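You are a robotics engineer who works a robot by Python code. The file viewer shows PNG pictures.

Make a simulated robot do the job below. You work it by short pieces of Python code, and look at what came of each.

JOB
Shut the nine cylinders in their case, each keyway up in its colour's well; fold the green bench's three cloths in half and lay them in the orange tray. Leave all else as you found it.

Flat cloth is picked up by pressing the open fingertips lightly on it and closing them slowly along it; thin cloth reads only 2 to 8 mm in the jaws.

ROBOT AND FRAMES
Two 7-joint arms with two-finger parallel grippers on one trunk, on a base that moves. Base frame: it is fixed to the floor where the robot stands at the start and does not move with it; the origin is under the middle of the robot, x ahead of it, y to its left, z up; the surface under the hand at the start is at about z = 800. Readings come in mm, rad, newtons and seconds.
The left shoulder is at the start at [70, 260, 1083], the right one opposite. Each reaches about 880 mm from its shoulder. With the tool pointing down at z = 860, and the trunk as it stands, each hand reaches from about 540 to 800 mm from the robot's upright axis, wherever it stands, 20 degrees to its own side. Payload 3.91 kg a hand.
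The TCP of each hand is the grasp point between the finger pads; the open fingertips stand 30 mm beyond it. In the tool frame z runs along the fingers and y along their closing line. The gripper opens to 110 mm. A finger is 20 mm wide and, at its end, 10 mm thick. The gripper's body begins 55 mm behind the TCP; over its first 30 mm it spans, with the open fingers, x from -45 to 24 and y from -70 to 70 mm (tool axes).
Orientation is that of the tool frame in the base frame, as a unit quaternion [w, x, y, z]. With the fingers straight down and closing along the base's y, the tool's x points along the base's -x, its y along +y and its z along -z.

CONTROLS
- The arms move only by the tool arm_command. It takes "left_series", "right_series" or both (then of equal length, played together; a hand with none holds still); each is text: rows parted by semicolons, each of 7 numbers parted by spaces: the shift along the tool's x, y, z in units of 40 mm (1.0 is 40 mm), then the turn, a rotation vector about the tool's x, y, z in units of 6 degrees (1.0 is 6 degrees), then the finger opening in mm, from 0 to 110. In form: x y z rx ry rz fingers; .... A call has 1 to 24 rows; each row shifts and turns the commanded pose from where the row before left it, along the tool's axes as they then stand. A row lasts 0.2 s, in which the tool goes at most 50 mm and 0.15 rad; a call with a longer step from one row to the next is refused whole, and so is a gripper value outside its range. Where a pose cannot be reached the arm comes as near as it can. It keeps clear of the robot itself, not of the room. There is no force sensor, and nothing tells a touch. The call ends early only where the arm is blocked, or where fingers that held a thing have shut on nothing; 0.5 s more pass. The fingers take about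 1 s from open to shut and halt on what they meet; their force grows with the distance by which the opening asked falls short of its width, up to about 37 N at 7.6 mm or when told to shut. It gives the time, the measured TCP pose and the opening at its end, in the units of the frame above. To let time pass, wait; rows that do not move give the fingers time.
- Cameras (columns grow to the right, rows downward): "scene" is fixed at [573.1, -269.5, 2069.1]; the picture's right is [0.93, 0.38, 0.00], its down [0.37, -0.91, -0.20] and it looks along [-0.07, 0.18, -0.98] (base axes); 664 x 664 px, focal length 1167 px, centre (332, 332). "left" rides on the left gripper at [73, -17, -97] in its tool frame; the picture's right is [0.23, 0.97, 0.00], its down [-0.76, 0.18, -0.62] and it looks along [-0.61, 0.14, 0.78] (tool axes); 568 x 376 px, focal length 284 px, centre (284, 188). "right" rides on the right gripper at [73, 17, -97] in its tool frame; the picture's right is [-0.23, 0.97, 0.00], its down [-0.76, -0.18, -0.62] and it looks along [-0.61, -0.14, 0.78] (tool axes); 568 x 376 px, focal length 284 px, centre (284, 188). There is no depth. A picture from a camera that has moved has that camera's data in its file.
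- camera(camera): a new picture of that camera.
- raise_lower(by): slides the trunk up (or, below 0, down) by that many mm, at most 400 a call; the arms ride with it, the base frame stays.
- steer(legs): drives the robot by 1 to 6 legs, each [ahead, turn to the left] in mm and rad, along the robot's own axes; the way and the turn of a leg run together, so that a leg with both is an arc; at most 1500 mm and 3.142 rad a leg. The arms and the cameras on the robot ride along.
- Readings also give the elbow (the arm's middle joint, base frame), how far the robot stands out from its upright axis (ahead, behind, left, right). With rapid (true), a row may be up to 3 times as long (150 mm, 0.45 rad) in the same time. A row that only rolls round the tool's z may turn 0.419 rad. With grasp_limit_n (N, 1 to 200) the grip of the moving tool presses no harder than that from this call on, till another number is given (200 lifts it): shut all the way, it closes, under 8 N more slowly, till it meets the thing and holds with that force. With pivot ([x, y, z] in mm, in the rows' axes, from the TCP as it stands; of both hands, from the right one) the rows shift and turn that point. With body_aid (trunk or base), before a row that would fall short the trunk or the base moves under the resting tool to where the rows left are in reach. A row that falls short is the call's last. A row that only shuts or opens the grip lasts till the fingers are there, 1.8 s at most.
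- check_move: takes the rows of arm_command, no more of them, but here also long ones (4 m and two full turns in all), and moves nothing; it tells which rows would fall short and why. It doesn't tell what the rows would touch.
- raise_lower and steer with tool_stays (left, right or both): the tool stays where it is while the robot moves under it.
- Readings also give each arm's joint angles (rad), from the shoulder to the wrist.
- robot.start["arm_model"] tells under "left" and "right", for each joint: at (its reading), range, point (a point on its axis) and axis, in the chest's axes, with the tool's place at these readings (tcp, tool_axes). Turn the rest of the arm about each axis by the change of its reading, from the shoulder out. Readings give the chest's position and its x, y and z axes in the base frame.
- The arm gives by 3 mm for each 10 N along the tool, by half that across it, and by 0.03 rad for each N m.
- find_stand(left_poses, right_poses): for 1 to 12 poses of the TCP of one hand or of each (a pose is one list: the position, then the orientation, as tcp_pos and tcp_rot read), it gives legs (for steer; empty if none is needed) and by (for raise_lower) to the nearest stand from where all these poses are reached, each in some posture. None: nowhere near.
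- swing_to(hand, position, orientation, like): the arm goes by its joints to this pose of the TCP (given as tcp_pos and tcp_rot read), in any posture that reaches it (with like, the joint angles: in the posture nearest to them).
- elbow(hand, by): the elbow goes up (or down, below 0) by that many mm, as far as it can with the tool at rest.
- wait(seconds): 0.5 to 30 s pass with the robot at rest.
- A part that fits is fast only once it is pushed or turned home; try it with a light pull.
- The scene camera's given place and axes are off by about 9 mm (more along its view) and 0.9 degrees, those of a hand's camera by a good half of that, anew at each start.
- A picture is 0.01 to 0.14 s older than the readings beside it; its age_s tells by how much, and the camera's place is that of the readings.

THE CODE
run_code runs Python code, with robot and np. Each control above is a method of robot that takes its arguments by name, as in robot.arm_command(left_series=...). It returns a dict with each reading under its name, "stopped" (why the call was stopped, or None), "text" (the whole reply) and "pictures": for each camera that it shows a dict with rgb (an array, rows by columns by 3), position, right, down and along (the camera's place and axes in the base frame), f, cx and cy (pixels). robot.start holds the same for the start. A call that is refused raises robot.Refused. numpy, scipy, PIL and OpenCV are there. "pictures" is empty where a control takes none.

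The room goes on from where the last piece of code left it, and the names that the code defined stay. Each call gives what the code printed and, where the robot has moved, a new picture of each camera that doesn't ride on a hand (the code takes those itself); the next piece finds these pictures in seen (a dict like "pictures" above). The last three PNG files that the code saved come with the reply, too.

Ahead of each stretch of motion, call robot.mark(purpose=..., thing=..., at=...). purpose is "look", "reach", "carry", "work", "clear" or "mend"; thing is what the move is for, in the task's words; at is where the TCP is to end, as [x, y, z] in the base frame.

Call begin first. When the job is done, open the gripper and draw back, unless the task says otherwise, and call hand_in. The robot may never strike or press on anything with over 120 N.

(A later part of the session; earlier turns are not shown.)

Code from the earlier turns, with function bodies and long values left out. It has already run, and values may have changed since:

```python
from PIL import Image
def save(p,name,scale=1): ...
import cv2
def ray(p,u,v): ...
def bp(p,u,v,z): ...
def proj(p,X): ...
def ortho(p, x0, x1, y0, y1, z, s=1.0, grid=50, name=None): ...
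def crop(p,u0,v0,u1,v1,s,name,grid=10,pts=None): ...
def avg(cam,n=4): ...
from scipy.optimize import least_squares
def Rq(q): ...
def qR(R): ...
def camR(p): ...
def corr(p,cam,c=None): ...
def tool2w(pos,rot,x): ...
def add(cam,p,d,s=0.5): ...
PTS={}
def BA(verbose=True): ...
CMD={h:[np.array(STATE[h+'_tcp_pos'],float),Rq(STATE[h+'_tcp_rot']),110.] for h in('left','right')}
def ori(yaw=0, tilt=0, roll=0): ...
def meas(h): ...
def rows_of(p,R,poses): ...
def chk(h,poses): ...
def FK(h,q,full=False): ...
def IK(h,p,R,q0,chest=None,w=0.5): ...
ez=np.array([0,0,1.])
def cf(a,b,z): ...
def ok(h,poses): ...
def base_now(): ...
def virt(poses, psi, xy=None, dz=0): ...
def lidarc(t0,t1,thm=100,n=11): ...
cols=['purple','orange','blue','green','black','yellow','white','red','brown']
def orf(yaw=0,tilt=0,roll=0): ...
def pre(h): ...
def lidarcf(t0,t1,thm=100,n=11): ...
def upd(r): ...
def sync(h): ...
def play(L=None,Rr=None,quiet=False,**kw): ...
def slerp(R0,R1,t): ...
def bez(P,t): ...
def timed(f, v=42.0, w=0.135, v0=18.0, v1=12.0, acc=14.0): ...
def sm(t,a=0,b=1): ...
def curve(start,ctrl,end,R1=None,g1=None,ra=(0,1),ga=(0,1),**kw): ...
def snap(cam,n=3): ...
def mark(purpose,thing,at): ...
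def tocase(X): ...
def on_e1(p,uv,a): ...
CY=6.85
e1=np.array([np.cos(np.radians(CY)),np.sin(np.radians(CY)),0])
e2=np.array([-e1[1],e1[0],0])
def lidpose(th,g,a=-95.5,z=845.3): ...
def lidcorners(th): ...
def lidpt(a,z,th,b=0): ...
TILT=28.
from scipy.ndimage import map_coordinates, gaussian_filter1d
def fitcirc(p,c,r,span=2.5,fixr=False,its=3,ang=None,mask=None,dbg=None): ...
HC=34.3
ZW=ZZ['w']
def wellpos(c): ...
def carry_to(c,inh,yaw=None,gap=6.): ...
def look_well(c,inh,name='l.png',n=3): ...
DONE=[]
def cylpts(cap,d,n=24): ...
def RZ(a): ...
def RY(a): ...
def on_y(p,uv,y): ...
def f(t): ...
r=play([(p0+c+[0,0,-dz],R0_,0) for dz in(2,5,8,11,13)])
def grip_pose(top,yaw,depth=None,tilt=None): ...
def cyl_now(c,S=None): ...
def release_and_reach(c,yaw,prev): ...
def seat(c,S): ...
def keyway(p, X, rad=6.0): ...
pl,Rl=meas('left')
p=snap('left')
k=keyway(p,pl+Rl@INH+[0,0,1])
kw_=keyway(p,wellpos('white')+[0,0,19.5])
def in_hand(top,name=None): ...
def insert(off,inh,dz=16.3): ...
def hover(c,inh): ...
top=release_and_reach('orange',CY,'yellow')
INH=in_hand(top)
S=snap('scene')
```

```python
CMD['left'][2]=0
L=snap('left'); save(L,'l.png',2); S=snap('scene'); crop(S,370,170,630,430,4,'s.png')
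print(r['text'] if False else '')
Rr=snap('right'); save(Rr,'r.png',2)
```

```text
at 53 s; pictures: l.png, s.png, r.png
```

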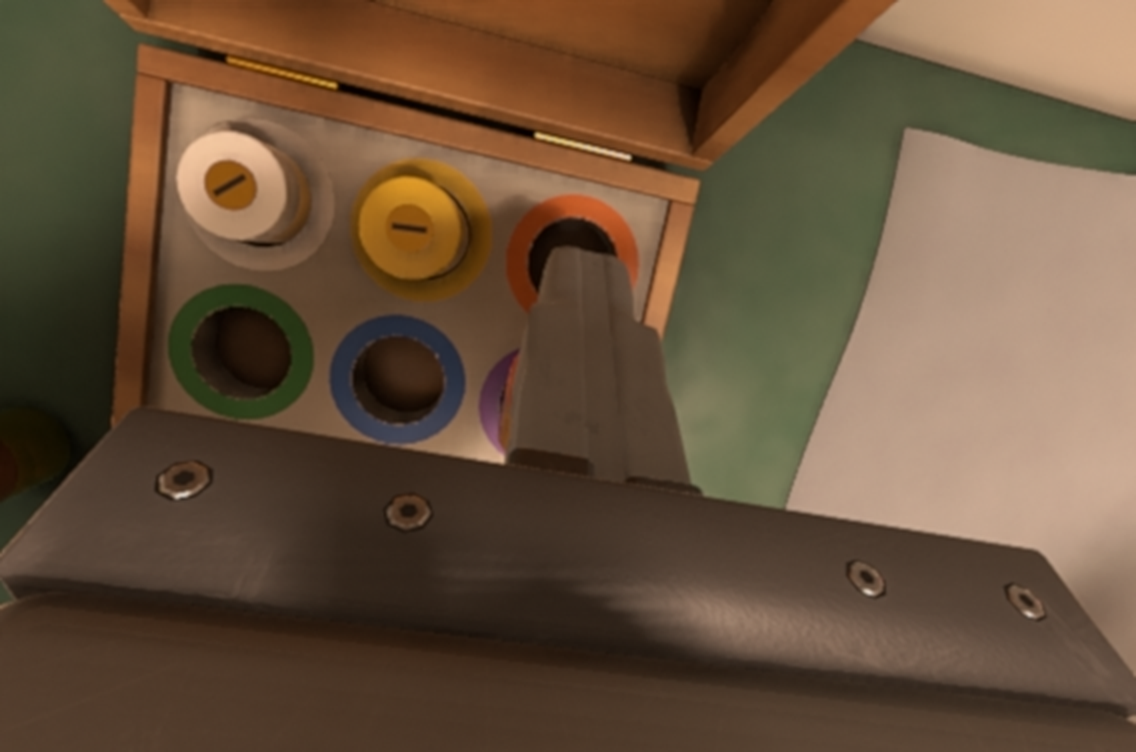

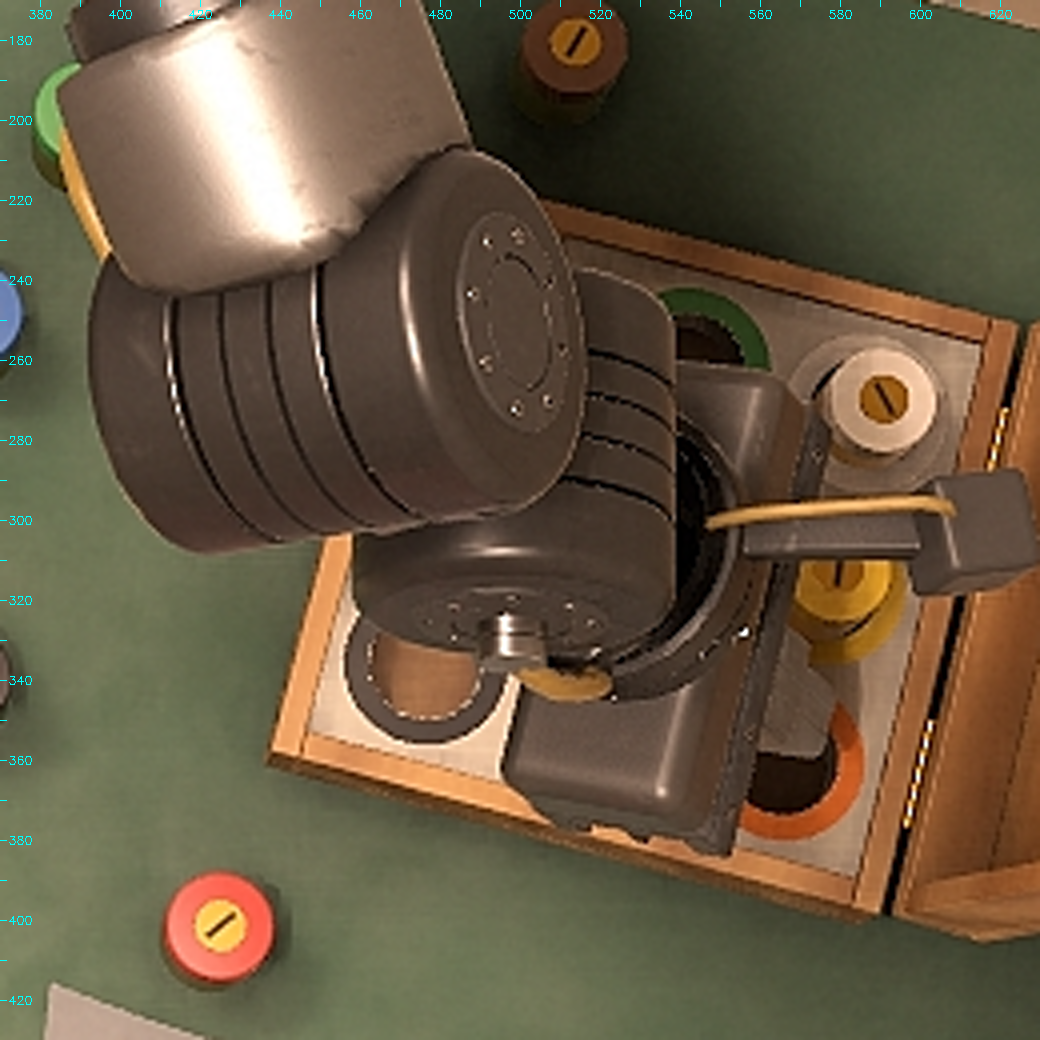

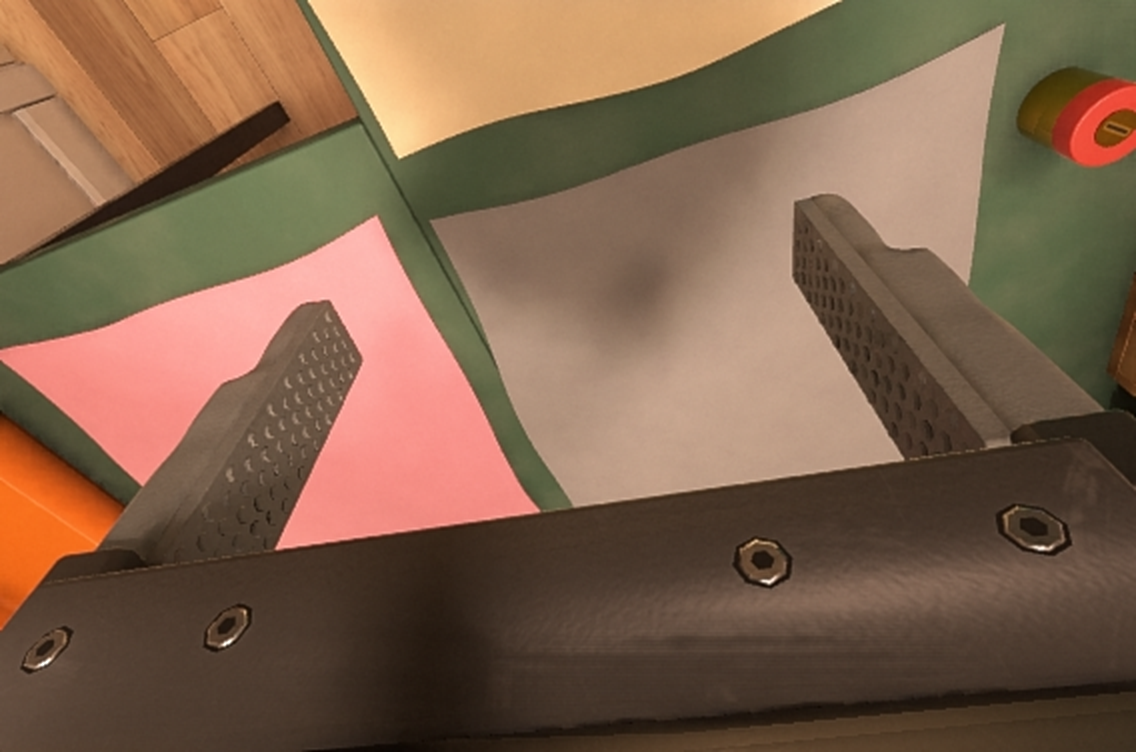

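```python
w=wellpos('purple'); pg,Rg=grip_pose([w[0],w[1],890],CY); p0=CMD['left'][0]; print(pg,p0)
mark('mend','the orange cylinder',pg)
P=curve(CMD['left'],[p0+[-12,-1,18]],pg+[0,0,8],Rg,56,ga=(.2,1),v=25,v0=14,v1=14)
r=play(P)
L=snap('left'); save(L,'l.png',2); S=snap('scene'); crop(S,370,170,630,430,4,'s.png');
```

```text
[673.89811431  -5.42267312 900.30525716] [713.3  -0.  894.4]
left t 54.1 pos [673.   -5.6 908.9] err [-0.9 -0.2  0.6] rot [ 0.08 -0.29  0.02] grip 56.2 q [ 1.93 -0.17 -2.07  1.14 -1.14  0.06 -0.11]
at 54 s; pictures: scene, l.png, s.png
```

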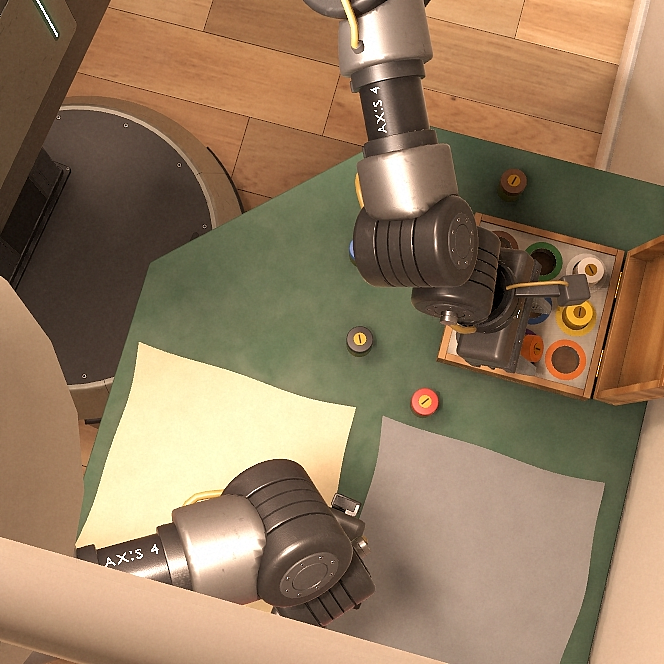

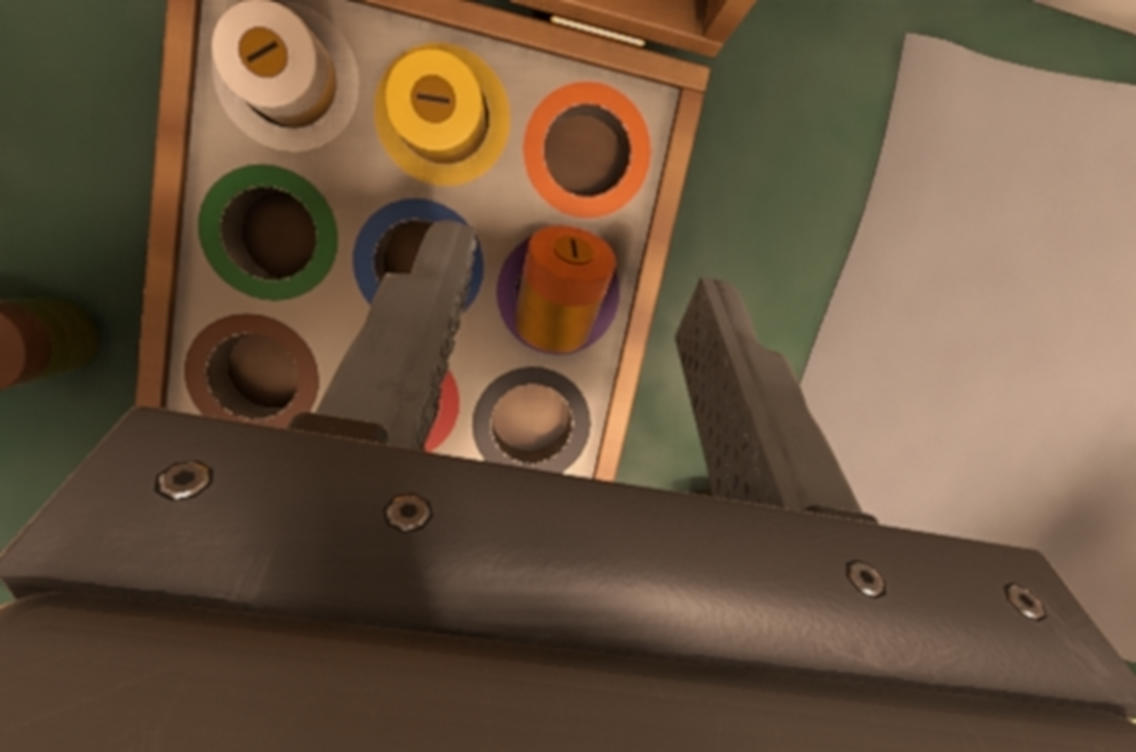

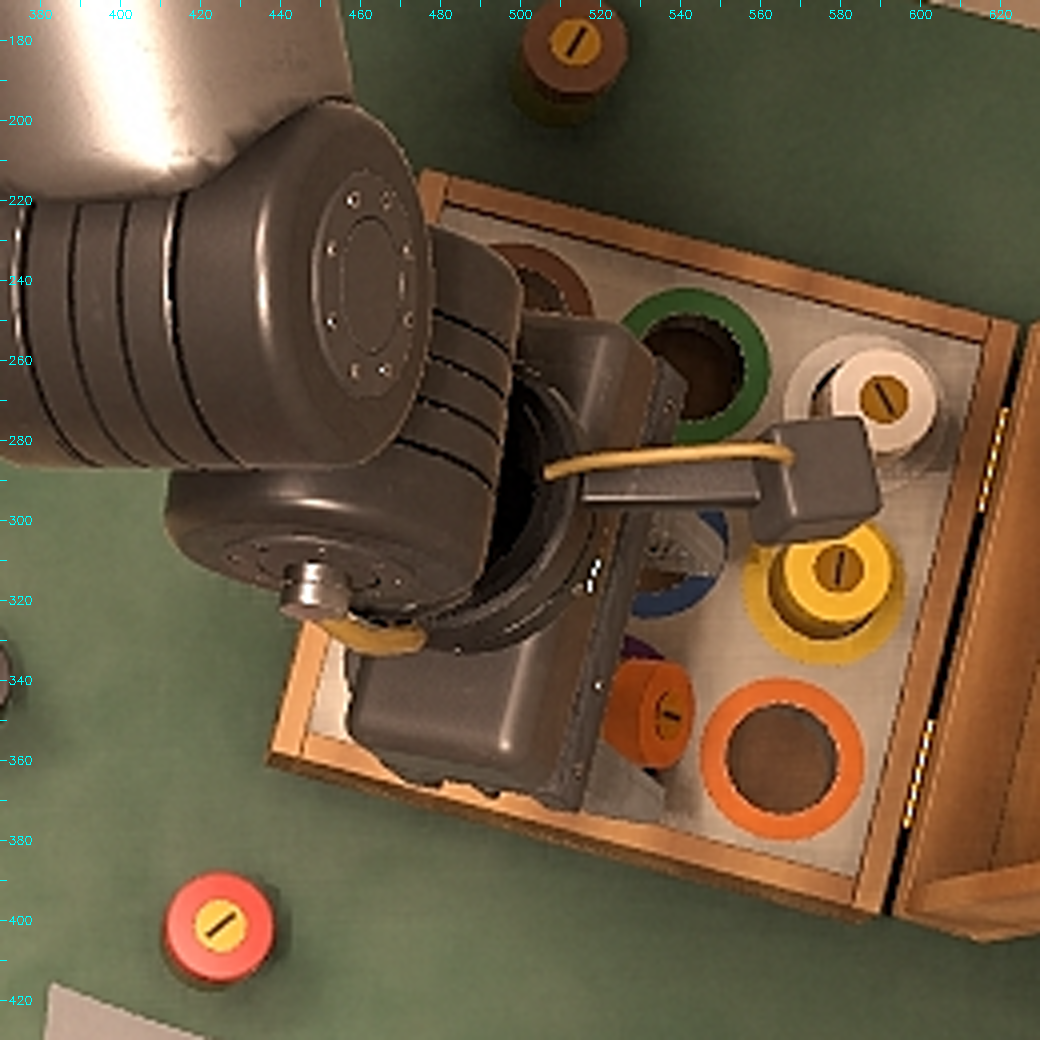

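```python
L=snap('left',4); S=snap('scene',4)
a=crop(L,240,100,330,190,9,None); b=crop(S,500,320,560,380,13.5,None)
Image.fromarray(np.hstack([a,b[:810]])).save('l.png')
```

```text
at 54 s; pictures: l.png
```

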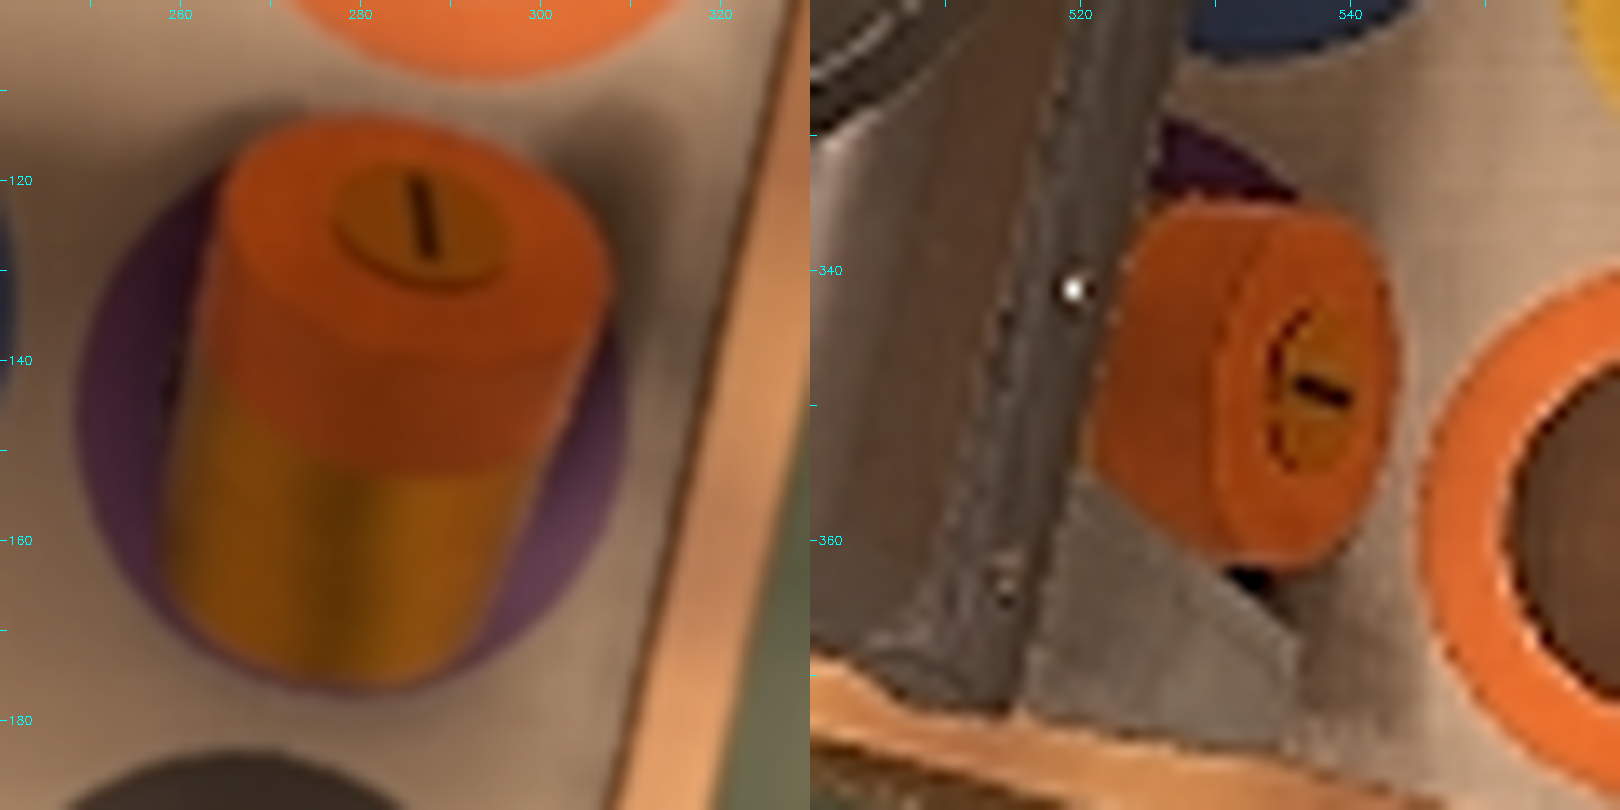

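```python
Lp=lambda x,y:(240+x/9,100+y/9); Sp=lambda x,y:(500+(x-810)/13.5,320+y/13.5)
rimL=[Lp(*q) for q in[(222,200),(260,135),(350,112),(450,122),(550,175),(610,265),(580,335),(470,360),(350,338),(255,275)]]
botL=[Lp(*q) for q in[(165,570),(205,640),(280,678),(380,688),(450,662)]]
bandL=[Lp(*q) for q in[(215,375),(280,440),(360,470),(460,478),(540,460)]]
rimS=[Sp(*q) for q in[(1215,420),(1230,300),(1280,222),(1345,215),(1392,290),(1402,380),(1385,490),(1340,560),(1240,540)]]
def circ(c,d,r,n=360):
    u=np.cross(d,ez); u/=np.linalg.norm(u); v=np.cross(u,d); A=np.linspace(0,2*np.pi,n,endpoint=False)
    return c+r*(np.cos(A)[:,None]*u+np.sin(A)[:,None]*v)
def dirv(yaw,phi): return -np.array([np.sin(phi)*np.cos(yaw),np.sin(phi)*np.sin(yaw),np.cos(phi)])
def res(x):
    c=x[:3]; d=dirv(x[3],x[4]); out=[]
    for p,pts,s,r in((L,rimL,0,14.25),(L,botL,HC,14.0),(L,bandL,x[5],14.25),(S,rimS,0,14.25)):
        uv=proj(p,circ(c+s*d,d,r,1440)); out+=[np.linalg.norm(uv-q,axis=1).min() for q in pts]
    out+=list(2*(proj(L,c-d)-Lp(424,217)))+list(2*(proj(S,c-d)-Sp(1322,391)))
    return np.array(out)
w=wellpos('purple'); s=least_squares(res,[w[0]+12,w[1],840,0.1,.9,11],x_scale=[1,1,1,.05,.05,1],diff_step=1e-4)
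capo=s.x[:3]; do=dirv(*s.x[3:5]); print(capo,capo-w,np.degrees(s.x[3:5]),s.x[5],np.abs(s.fun).max(),'bottom',capo+HC*do-w)
a=crop(L,240,100,330,190,9,None,pts=proj(L,cylpts(capo,do))); b=crop(S,500,320,560,380,13.5,None,pts=proj(S,cylpts(capo,do)))
Image.fromarray(np.hstack([a,b[:810]])).save('l.png')
yo,pho=np.degrees(s.x[3:5])
for tl in(-5,0,5,10):
    R=orf(yo,tl); pg=capo+19*do-R@np.array([-5.,0,30]); print(tl,pg.round(1),chk('left',[(pg+[0,0,25],R,46),(pg,R,46)])[:200])
```

```text
[697.42851959  -2.69884714 842.02384769] [14.80666344  1.67586079 18.7556326 ] [ 7.64759116 51.28736708] 11.476953172602457 0.9731440033592654 bottom [-11.71931348  -1.885888    -2.69609212]
-5 [690.3  -3.7 859.6] left hand would fall short: row 1, 2 (row 1: joint 2, 3 at its end (1 is at the shoulder); short by 10.0 mm and 0.192 rad; another posture of the arm reaches the last pose; with body_aid the robot loo
0 [687.7  -4.  860.1] left hand would fall short: row 1, 2 (row 1: joint 2, 3 at its end (1 is at the shoulder); short by 7.0 mm and 0.105 rad; another posture of the arm reaches the last pose; with body_aid the robot look
5 [685.1  -4.4 860.5] left hand would fall short: row 2 (row 2: joint 2, 3 at its end (1 is at the shoulder); short by 9.0 mm and 0.017 rad; another posture of the arm reaches the last pose; with body_aid the robot looks f
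10 [682.5  -4.7 860.6] every row is in reach
at 54 s; pictures: scene, l.png
```

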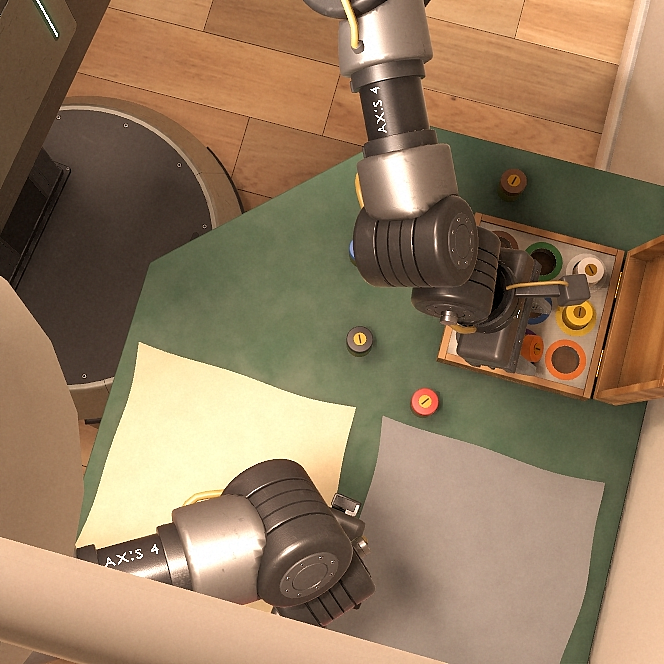

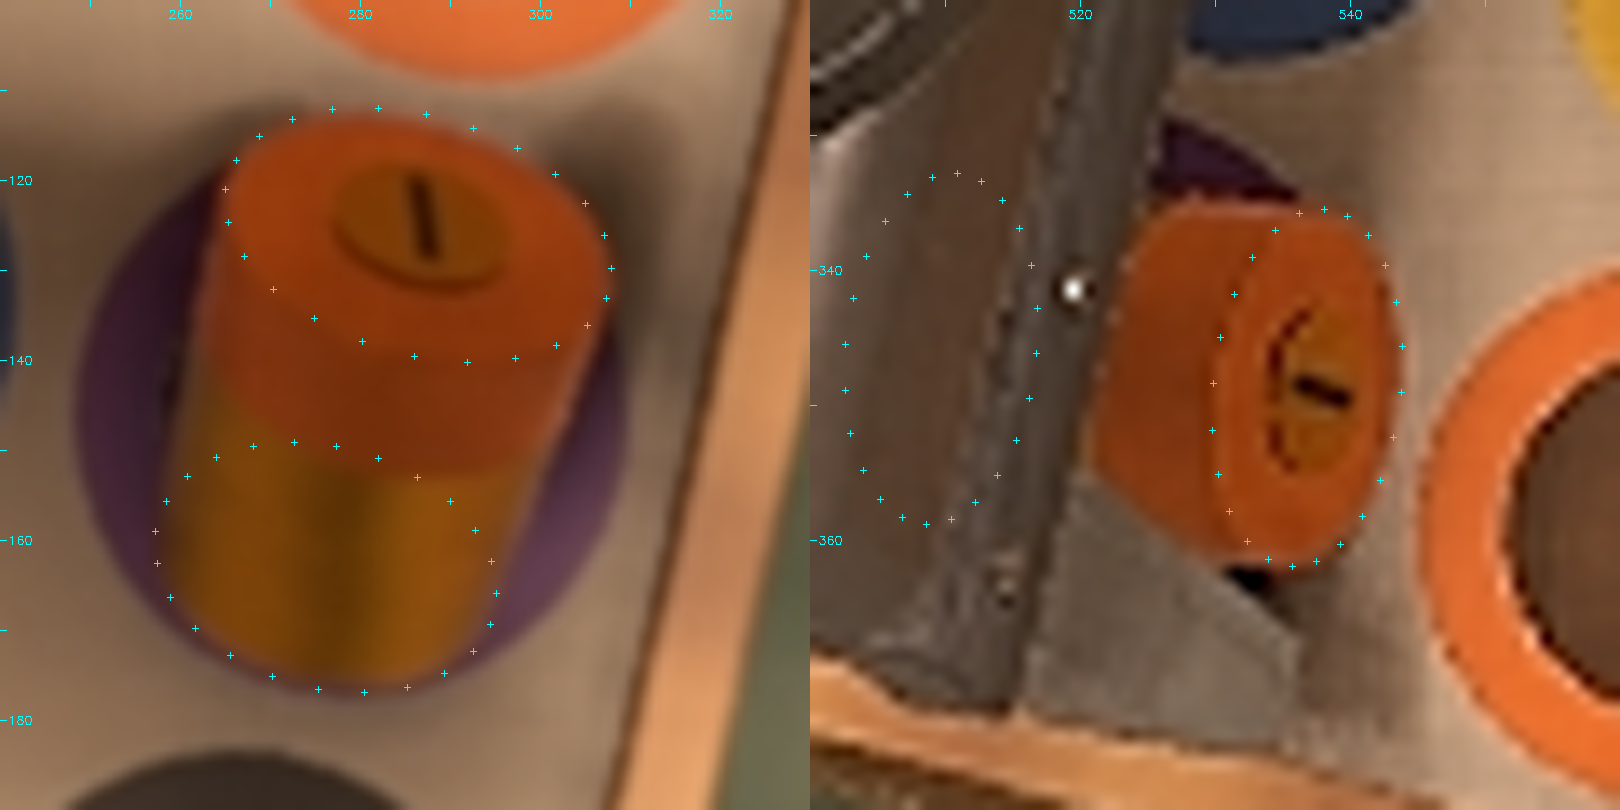

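```python
capo=capo+[0,0,-.5]
Rg=orf(yo,9.5); pg=capo+20*do-Rg@np.array([-6.,0,30])
print('lowest corner',min((pg+Rg@np.array([x,0,30.]))[2] for x in(-10,10)))
R1=orf(CY,9.5+pho); w=wellpos('orange'); inh=Rg.T@(capo-pg); end=np.array([w[0],w[1],ZW+6+HC])-R1@inh
print(chk('left',[(pg,Rg,40),(pg+[0,0,30],Rg,0),(end+[0,0,10],R1,0),(end-[0,0,14],R1,0)]))
P=curve(CMD['left'],[pg+[0,0,25]],pg,Rg,41,ra=(0,.7),ga=(0,.6),v=25,v0=14,v1=7,acc=6)
t=chk('left',P); assert t.startswith('every'),t
mark('mend','the orange cylinder',pg)
r=play(P+[(pg,Rg,0)])
L=snap('left'); pl,Rl=meas('left'); INH=Rl.T@(capo-pl); AXH=Rl.T@do
crop(L,220,90,380,220,7,'l.png',pts=proj(L,cylpts(capo,do)));
```

```text
lowest corner 828.3553629642465
every row is in reach
left t 56.2 pos [681.9  -4.4 859.7] err [-1.   0.2  0.1] rot [-0.03 -0.05 -0.28] grip 28.3 q [ 1.76 -0.37 -2.34  0.52 -1.16  0.66 -0.43]
at 56 s; pictures: scene, l.png
```

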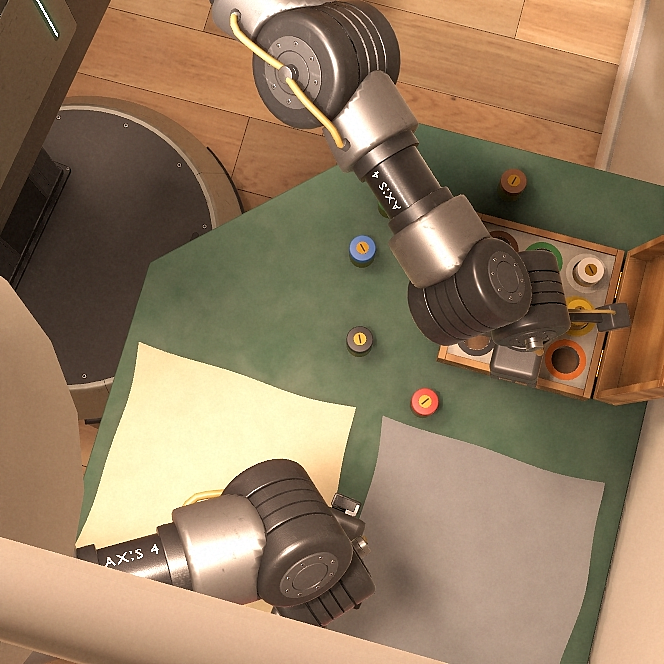

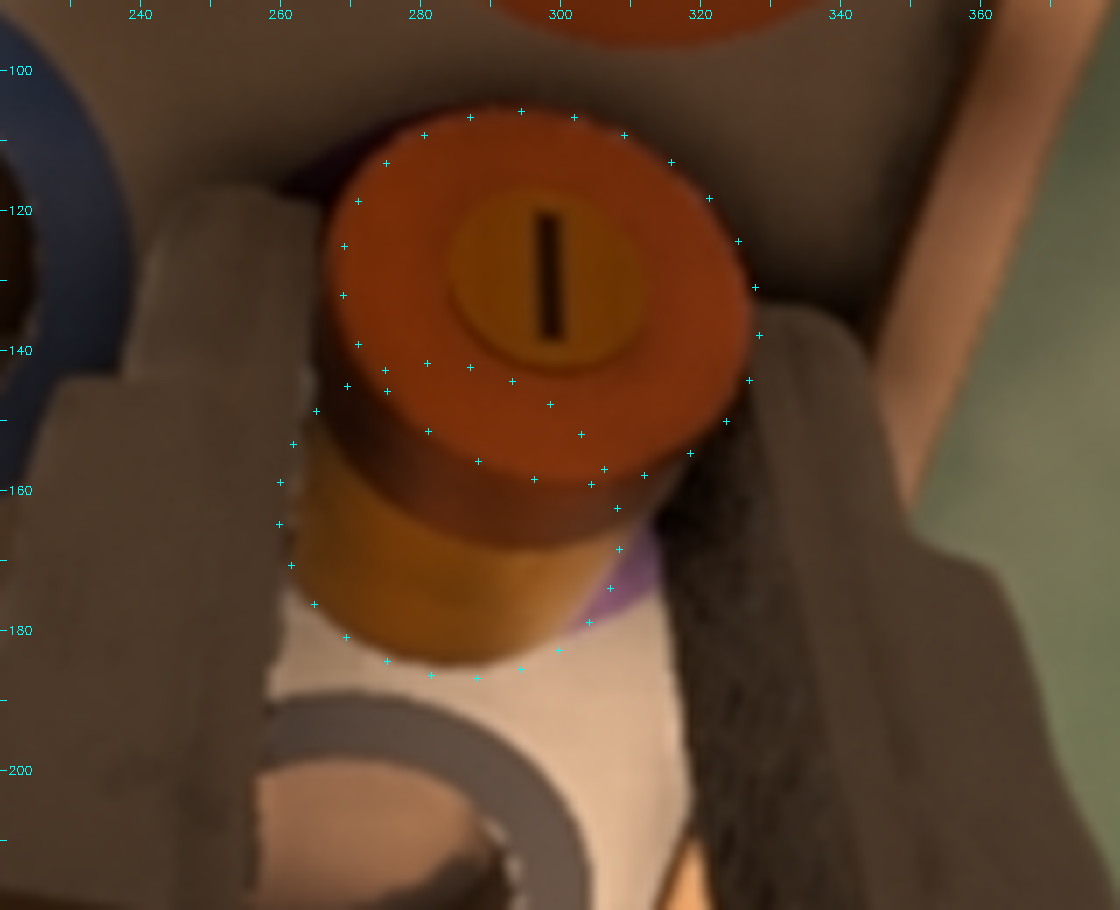

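```python
INH=INH+[.3,0,0]; INH[1]=-.4
CH=INH+17.15*AXH
p0,R0_,_=CMD['left']; c0=p0+R0_@CH; w=wellpos('orange'); c1=w+[0,0,6+17.15]; R1=orf(CY,9.5+pho-.5)
def f(t):
    R=slerp(R0_,R1,float(np.clip((t-.12)/.8,0,1))); c=bez([c0,c0+[0,0,32],c1+[-14,0,14],c1],t); return (c-R@CH,R,0)
P=timed(f,v=16,w=.1,v0=6,v1=8,acc=5)
print(len(P),[(round(float((p+R@CH-w)@e1)),round(float(cylpts(p+R@INH,R@AXH+[1e-3,0,0])[:,2].min()),1)) for p,R,g in P])
t=chk('left',P); assert t.startswith('every'),t
mark('carry','the orange cylinder',P[-1][0]-[0,0,13])
r=play(P)
p=snap('left'); S=snap('scene',4); pl,Rl=meas('left'); top=pl+Rl@INH
k=keyway(p,top+[0,0,1]); print('keyway',k-w,'rim',fitcirc(p,top,14.25,span=2))
ks=fitcirc(S,top,14.25,span=2,fixr=True); print('scene',ks[0]-w,ks[2],keyway(S,top+[0,0,1])-w)
dbg=[]
b=fitcirc(p,[k[0],k[1],top[2]-HC],14.1,span=1.2,fixr=True,ang=np.arange(140,240,3),dbg=dbg); print('bottom',b[0]-w,b[2])
h=fitcirc(p,w,15.05,span=1.0,fixr=True,ang=np.arange(150,230,3),dbg=dbg); print('hole',h[0]-w,h[2])
h=fitcirc(p,w,22.3,span=1.5,fixr=True,ang=np.arange(150,215,3),dbg=dbg); print('ring',h[0]-w,h[2])
crop(p,220,90,380,220,7,'l.png',pts=dbg);
```

```text
12 [(-47, 814.6), (-45, 821.1), (-42, 825.7), (-39, 829.4), (-34, 832.2), (-29, 834.0), (-24, 835.0), (-18, 835.2), (-13, 834.7), (-8, 833.6), (-4, 832.5), (0, 829.1)]
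left t 59.1 pos [708.1  -0.9 863. ] err [-0.4  0.7  0.3] rot [-0.03  0.17  0.03] grip 28.1 q [ 1.72 -0.16 -2.09  1.26 -1.1  -0.75  0.01]
keyway [-0.9998193   1.00269248 41.51189682] rim (array([730.90952753,   2.65197662, 863.78011191]), np.float64(14.113680811556168), 86, 0.08218503223301556)
scene [-0.57794791  0.43576154 40.51189682] 88 [-0.55426299  0.62369636 41.51189682]
bottom [-1.47023611  1.05318099  6.21189682] 32
hole [0.24178319 0.10899187 0.        ] 27
ring [0.37352343 0.22808159 0.        ] 19
at 59 s; pictures: scene, l.png
```

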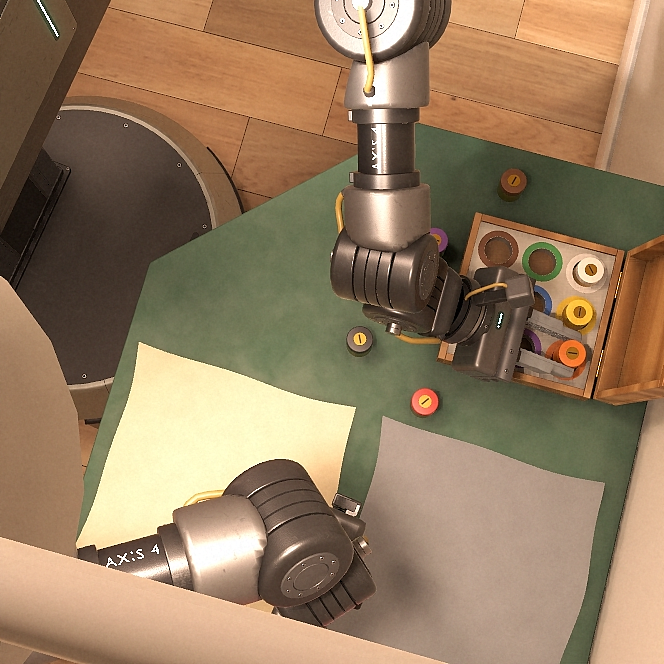

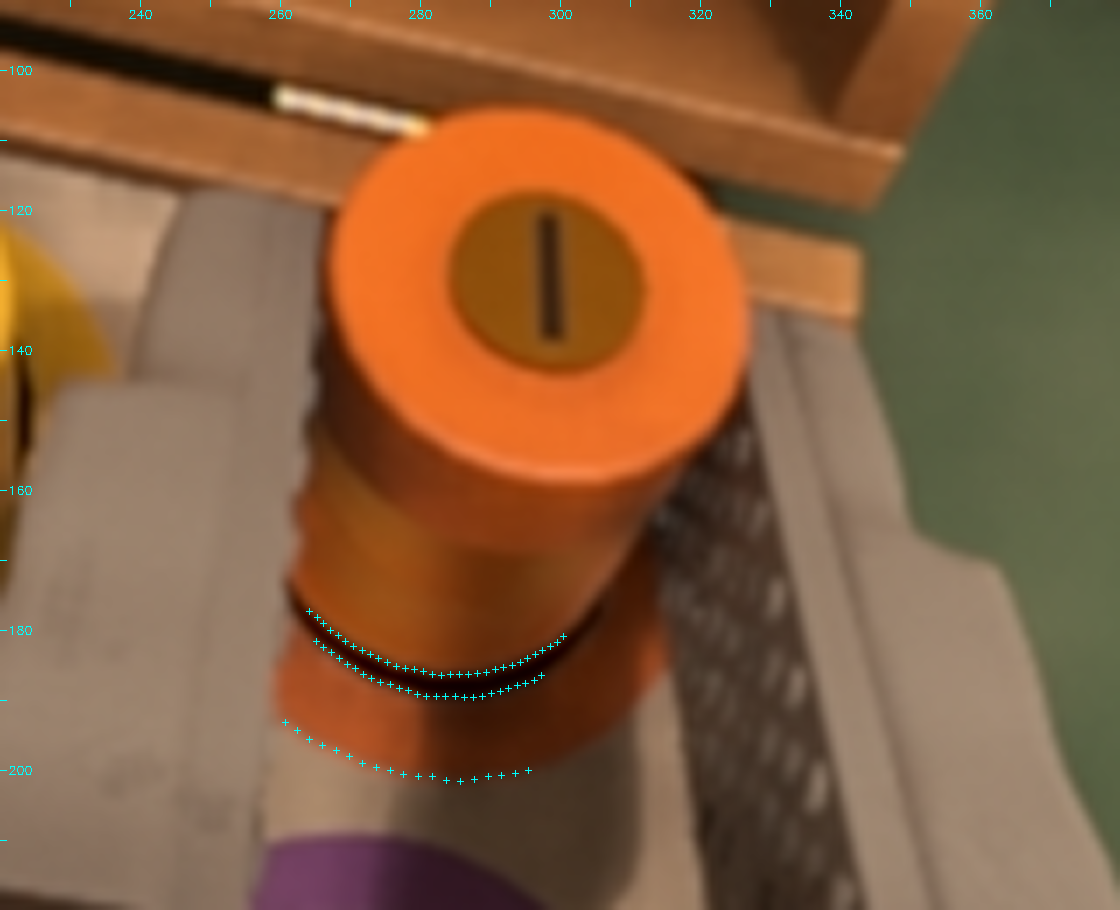

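```python
inh=Rl.T@(k-[0,0,1]-pl)
p0,R0_,_=CMD['left']; c=np.array([1.0,-.8,0])
r=play([(p0+c+[0,0,-z],R0_,0) for z in(1.5,4.5,8,11,13)])
pl,Rl=meas('left'); print(inh); inh2=in_hand(pl+Rl@inh,'l.png')
```

```text
left t 60.6 pos [708.8  -2.7 849.7] err [-0.7 -0.3 -0. ] rot [ 0.14 -0.08 -0.01] grip 28.1 q [ 1.7  -0.17 -2.11  1.24 -1.08 -0.76  0.01]
[12.3438069  -0.69001608 19.91423143]
in hand [12.44 -0.47 20.08] plug [-0.39  0.13  0.  ] 6.88 90
at 61 s; pictures: scene, l.png
```

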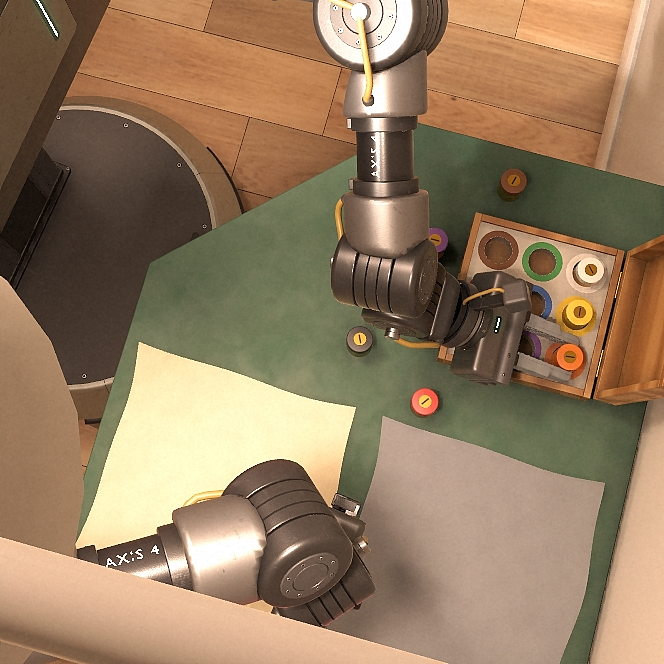

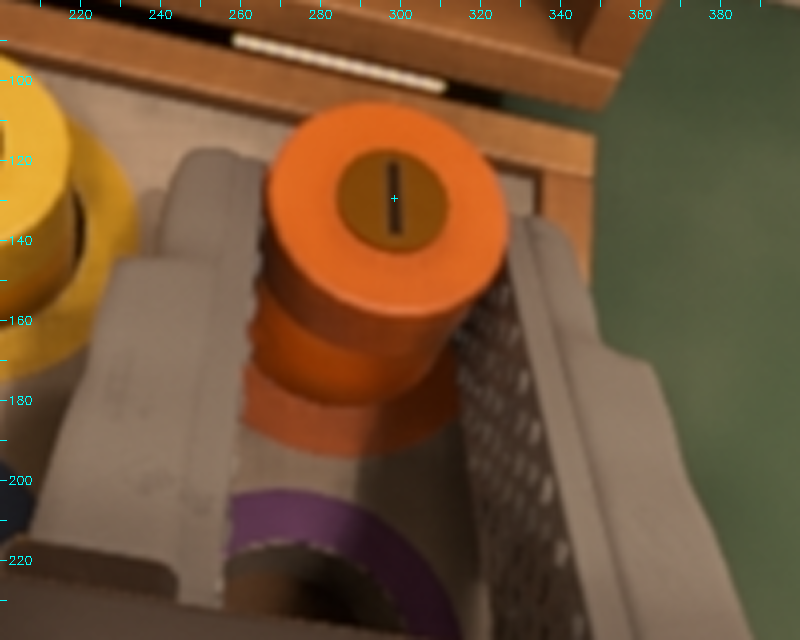

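```python
def clear_ok(P,inh,c):
    obs=[(wellpos(k),843.) for k in DONE]+[(PTS['c_'+k],836) for k in cols if k not in DONE and k!=c]
    Q=[CMD['left']]+list(P)
    for A,B in zip(Q[:-1],Q[1:]):
      for u in(.25,.5,.75,1):
        p=A[0]*(1-u)+B[0]*u; R=slerp(A[1],B[1],u); t=p+R@inh
        F=[p+R@np.array([x,y,30.]) for x in(-10,10) for y in(-25,25)]
        for X,z in obs:
            assert np.linalg.norm((t-X)[:2])>37 or t[2]-HC>z+5,('cyl',t,X)
            for q in F: assert np.linalg.norm((q-X)[:2])>20 or q[2]>z+4,('finger',q,X)
        a,b,_=tocase(t); assert max(abs(a),abs(b))>103 or t[2]-HC>828.9,('wall',t)
def hover(c,inh,h0=48,h1=14,side=(0,0)):
    R1=orf(CY,TILT); w=wellpos(c)
    end=np.array([w[0],w[1],ZW+6+HC])-R1@inh
    p0=CMD['left'][0]; d=end-p0; d[2]=0
    P=curve(CMD['left'],[p0+[0,0,h0*.75],p0+[0,0,h0]+.15*d,end+[0,0,h1]-.15*d+side[0]*e1+side[1]*e2],end,R1,0,ra=(.15,.85),v=26,v0=6,v1=9,acc=6)
    clear_ok(P,inh,c)
    t=chk('left',P); assert t.startswith('every'),t
    mark('carry','the %s cylinder'%c,end-[0,0,16])
    r=play(P); assert not r['stopped']
    top,est,p=look_well(c,inh); pl,Rl=meas('left'); k=keyway(p,pl+Rl@inh+[0,0,1])
    print('keyway',(k-w).round(2),'rim',(top[0]-w).round(2),round(top[1],2),top[2],est)
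    print('in hand now',(Rl.T@(k-[0,0,1]-pl)).round(2))
    e=np.average([x[1] for x in est],0,weights=[x[2] for x in est]) if est else np.array([.1,.1])
    off=(k-w)[:2]-e; print('offset to well',off.round(2)); return off
CMD['left'][0]=CMD['left'][0]+[-.5,.1,.1]
top=release_and_reach('purple',CY,'orange'); DONE.append('orange')
INH=in_hand(top)
S=snap('scene'); seat('orange',S)
off=hover('purple',INH,h0=54)
```

```text
left t 64.6 pos [543.4  68.9 845. ] err [ 0.1 -0.1  0.2] rot [-0.08  0.06  0.1 ] grip 28.1 q [ 1.92  0.06 -2.07  1.89 -1.18 -0.27  0.36]
in hand [ 2.72 -0.51 13.35] plug [ 0.04 -0.03  0.  ] 6.97 90
orange offset at z841 [ 0.01 -1.27] height if centred 836.6 79
left t 67.2 pos [674.5  -5.6 874.6] err [0.4 0.3 0.5] rot [ 0.06 -0.07  0.02] grip 28.1 q [ 1.88 -0.18 -2.12  1.13 -1.08  0.04 -0.09]
keyway [ 0.3   0.44 41.84] rim [ 0.52  0.43 40.84] 14.03 55 [('red', array([ 0.08, -0.22]), 27, 0.05), ('black', array([ 0.07, -0.2 ]), 27, 0.05), ('blue', array([ 0.14, -0.12]), 66, 0.05)]
in hand now [ 2.61 -0.64 13.29]
offset to well [0.19 0.6 ]
at 67 s; pictures: scene, l.png
```

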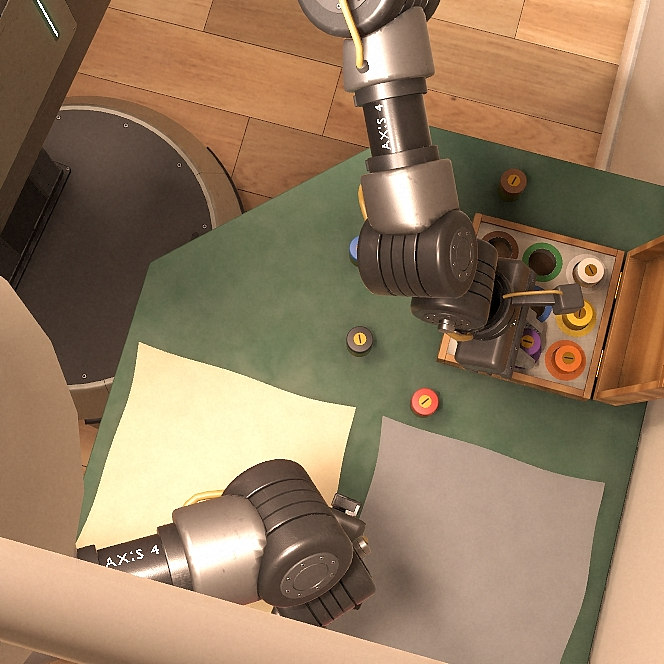

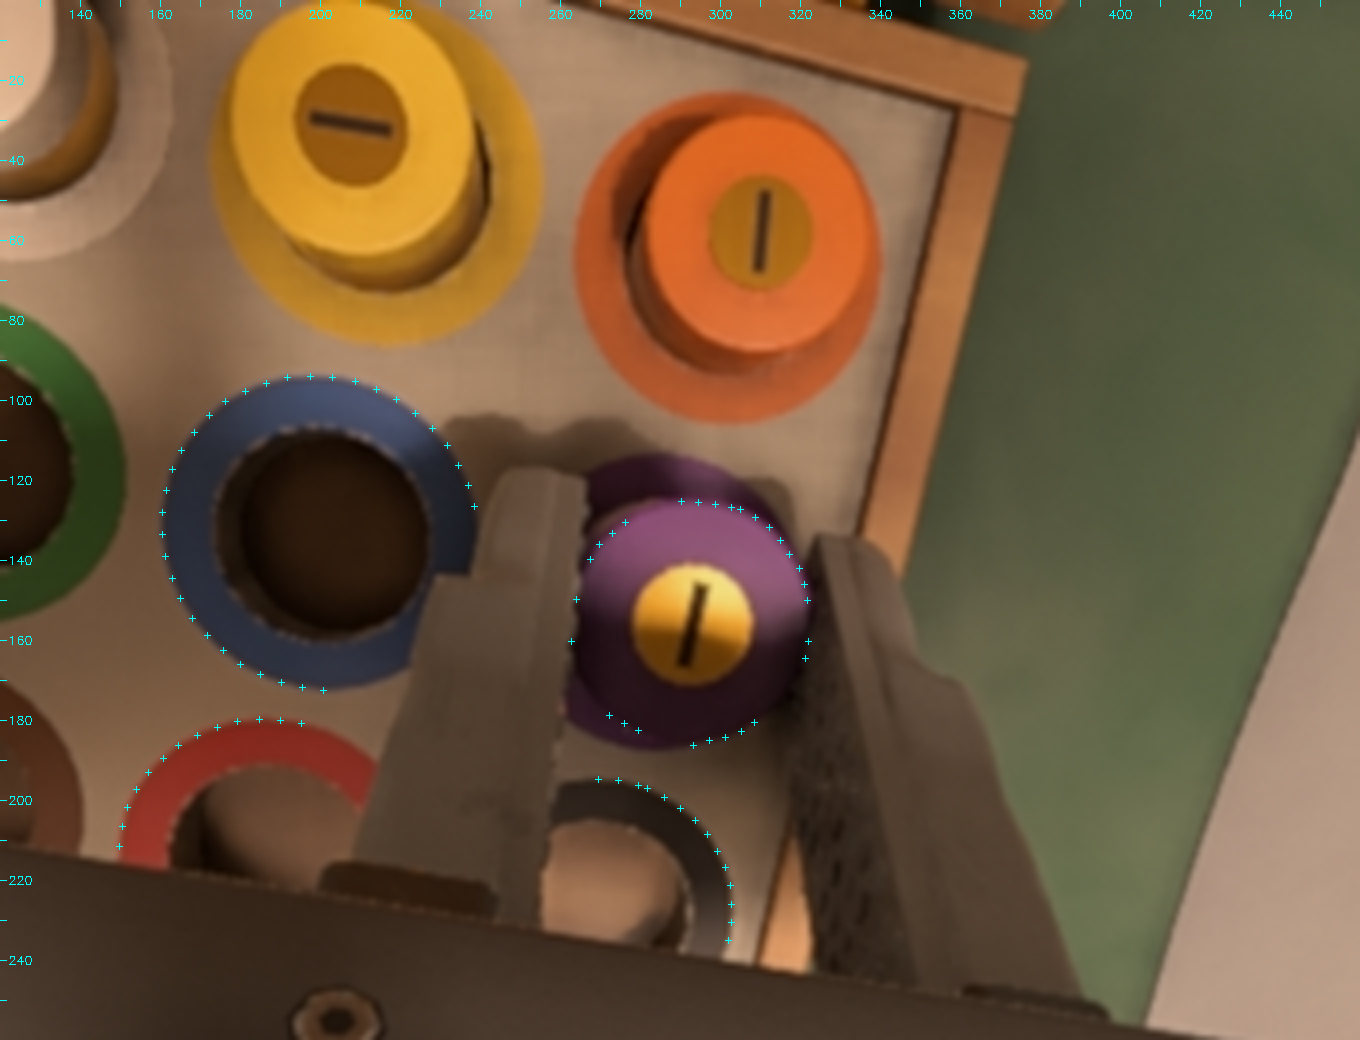

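```python
good=insert(off,INH,16.6); assert good
top=release_and_reach('blue',CY,'purple'); DONE.append('purple')
INH=in_hand(top)
S=snap('scene'); seat('purple',S)
off=hover('blue',INH)
```

```text
left t 68.4 pos [674.3  -6.6 858. ] err [ 0.4 -0.1  0.5] rot [ 0.06 -0.07  0.02] grip 28.1 q [ 1.85 -0.18 -2.13  1.12 -1.07  0.01 -0.09]
in hand [ 2.68 -0.51 13.33] plug [0.14 0.03 0.  ] 6.92 90
inserted True
left t 72.4 pos [473.3  31.  845.1] err [0.5 0.1 0.3] rot [-0.05 -0.05 -0.01] grip 28.1 q [ 1.98 -0.11 -2.05  2.06 -1.23 -0.26  0.68]
in hand [ 2.34 -0.58 13.27] plug [ 0.14 -0.1   0.  ] 6.97 90
purple offset at z841 [ 0.09 -0.65] height if centred 838.5 74
left t 75.3 pos [668.5  43.7 875. ] err [ 0.  -0.   0.8] rot [-0.05 -0.05 -0.01] grip 28.1 q [ 1.92 -0.05 -2.15  1.32 -1.03 -0.   -0.05]
keyway [-0.47 -0.07 42.12] rim [-0.06 -0.07 41.12] 14.18 60 [('brown', array([-0.12, -0.55]), 26, 0.06), ('red', array([-0.08, -0.7 ]), 27, 0.06), ('green', array([-0.09, -0.49]), 66, 0.06)]
in hand now [ 1.91 -0.58 13.04]
offset to well [-0.38  0.48]
at 75 s; pictures: scene, l.png
```

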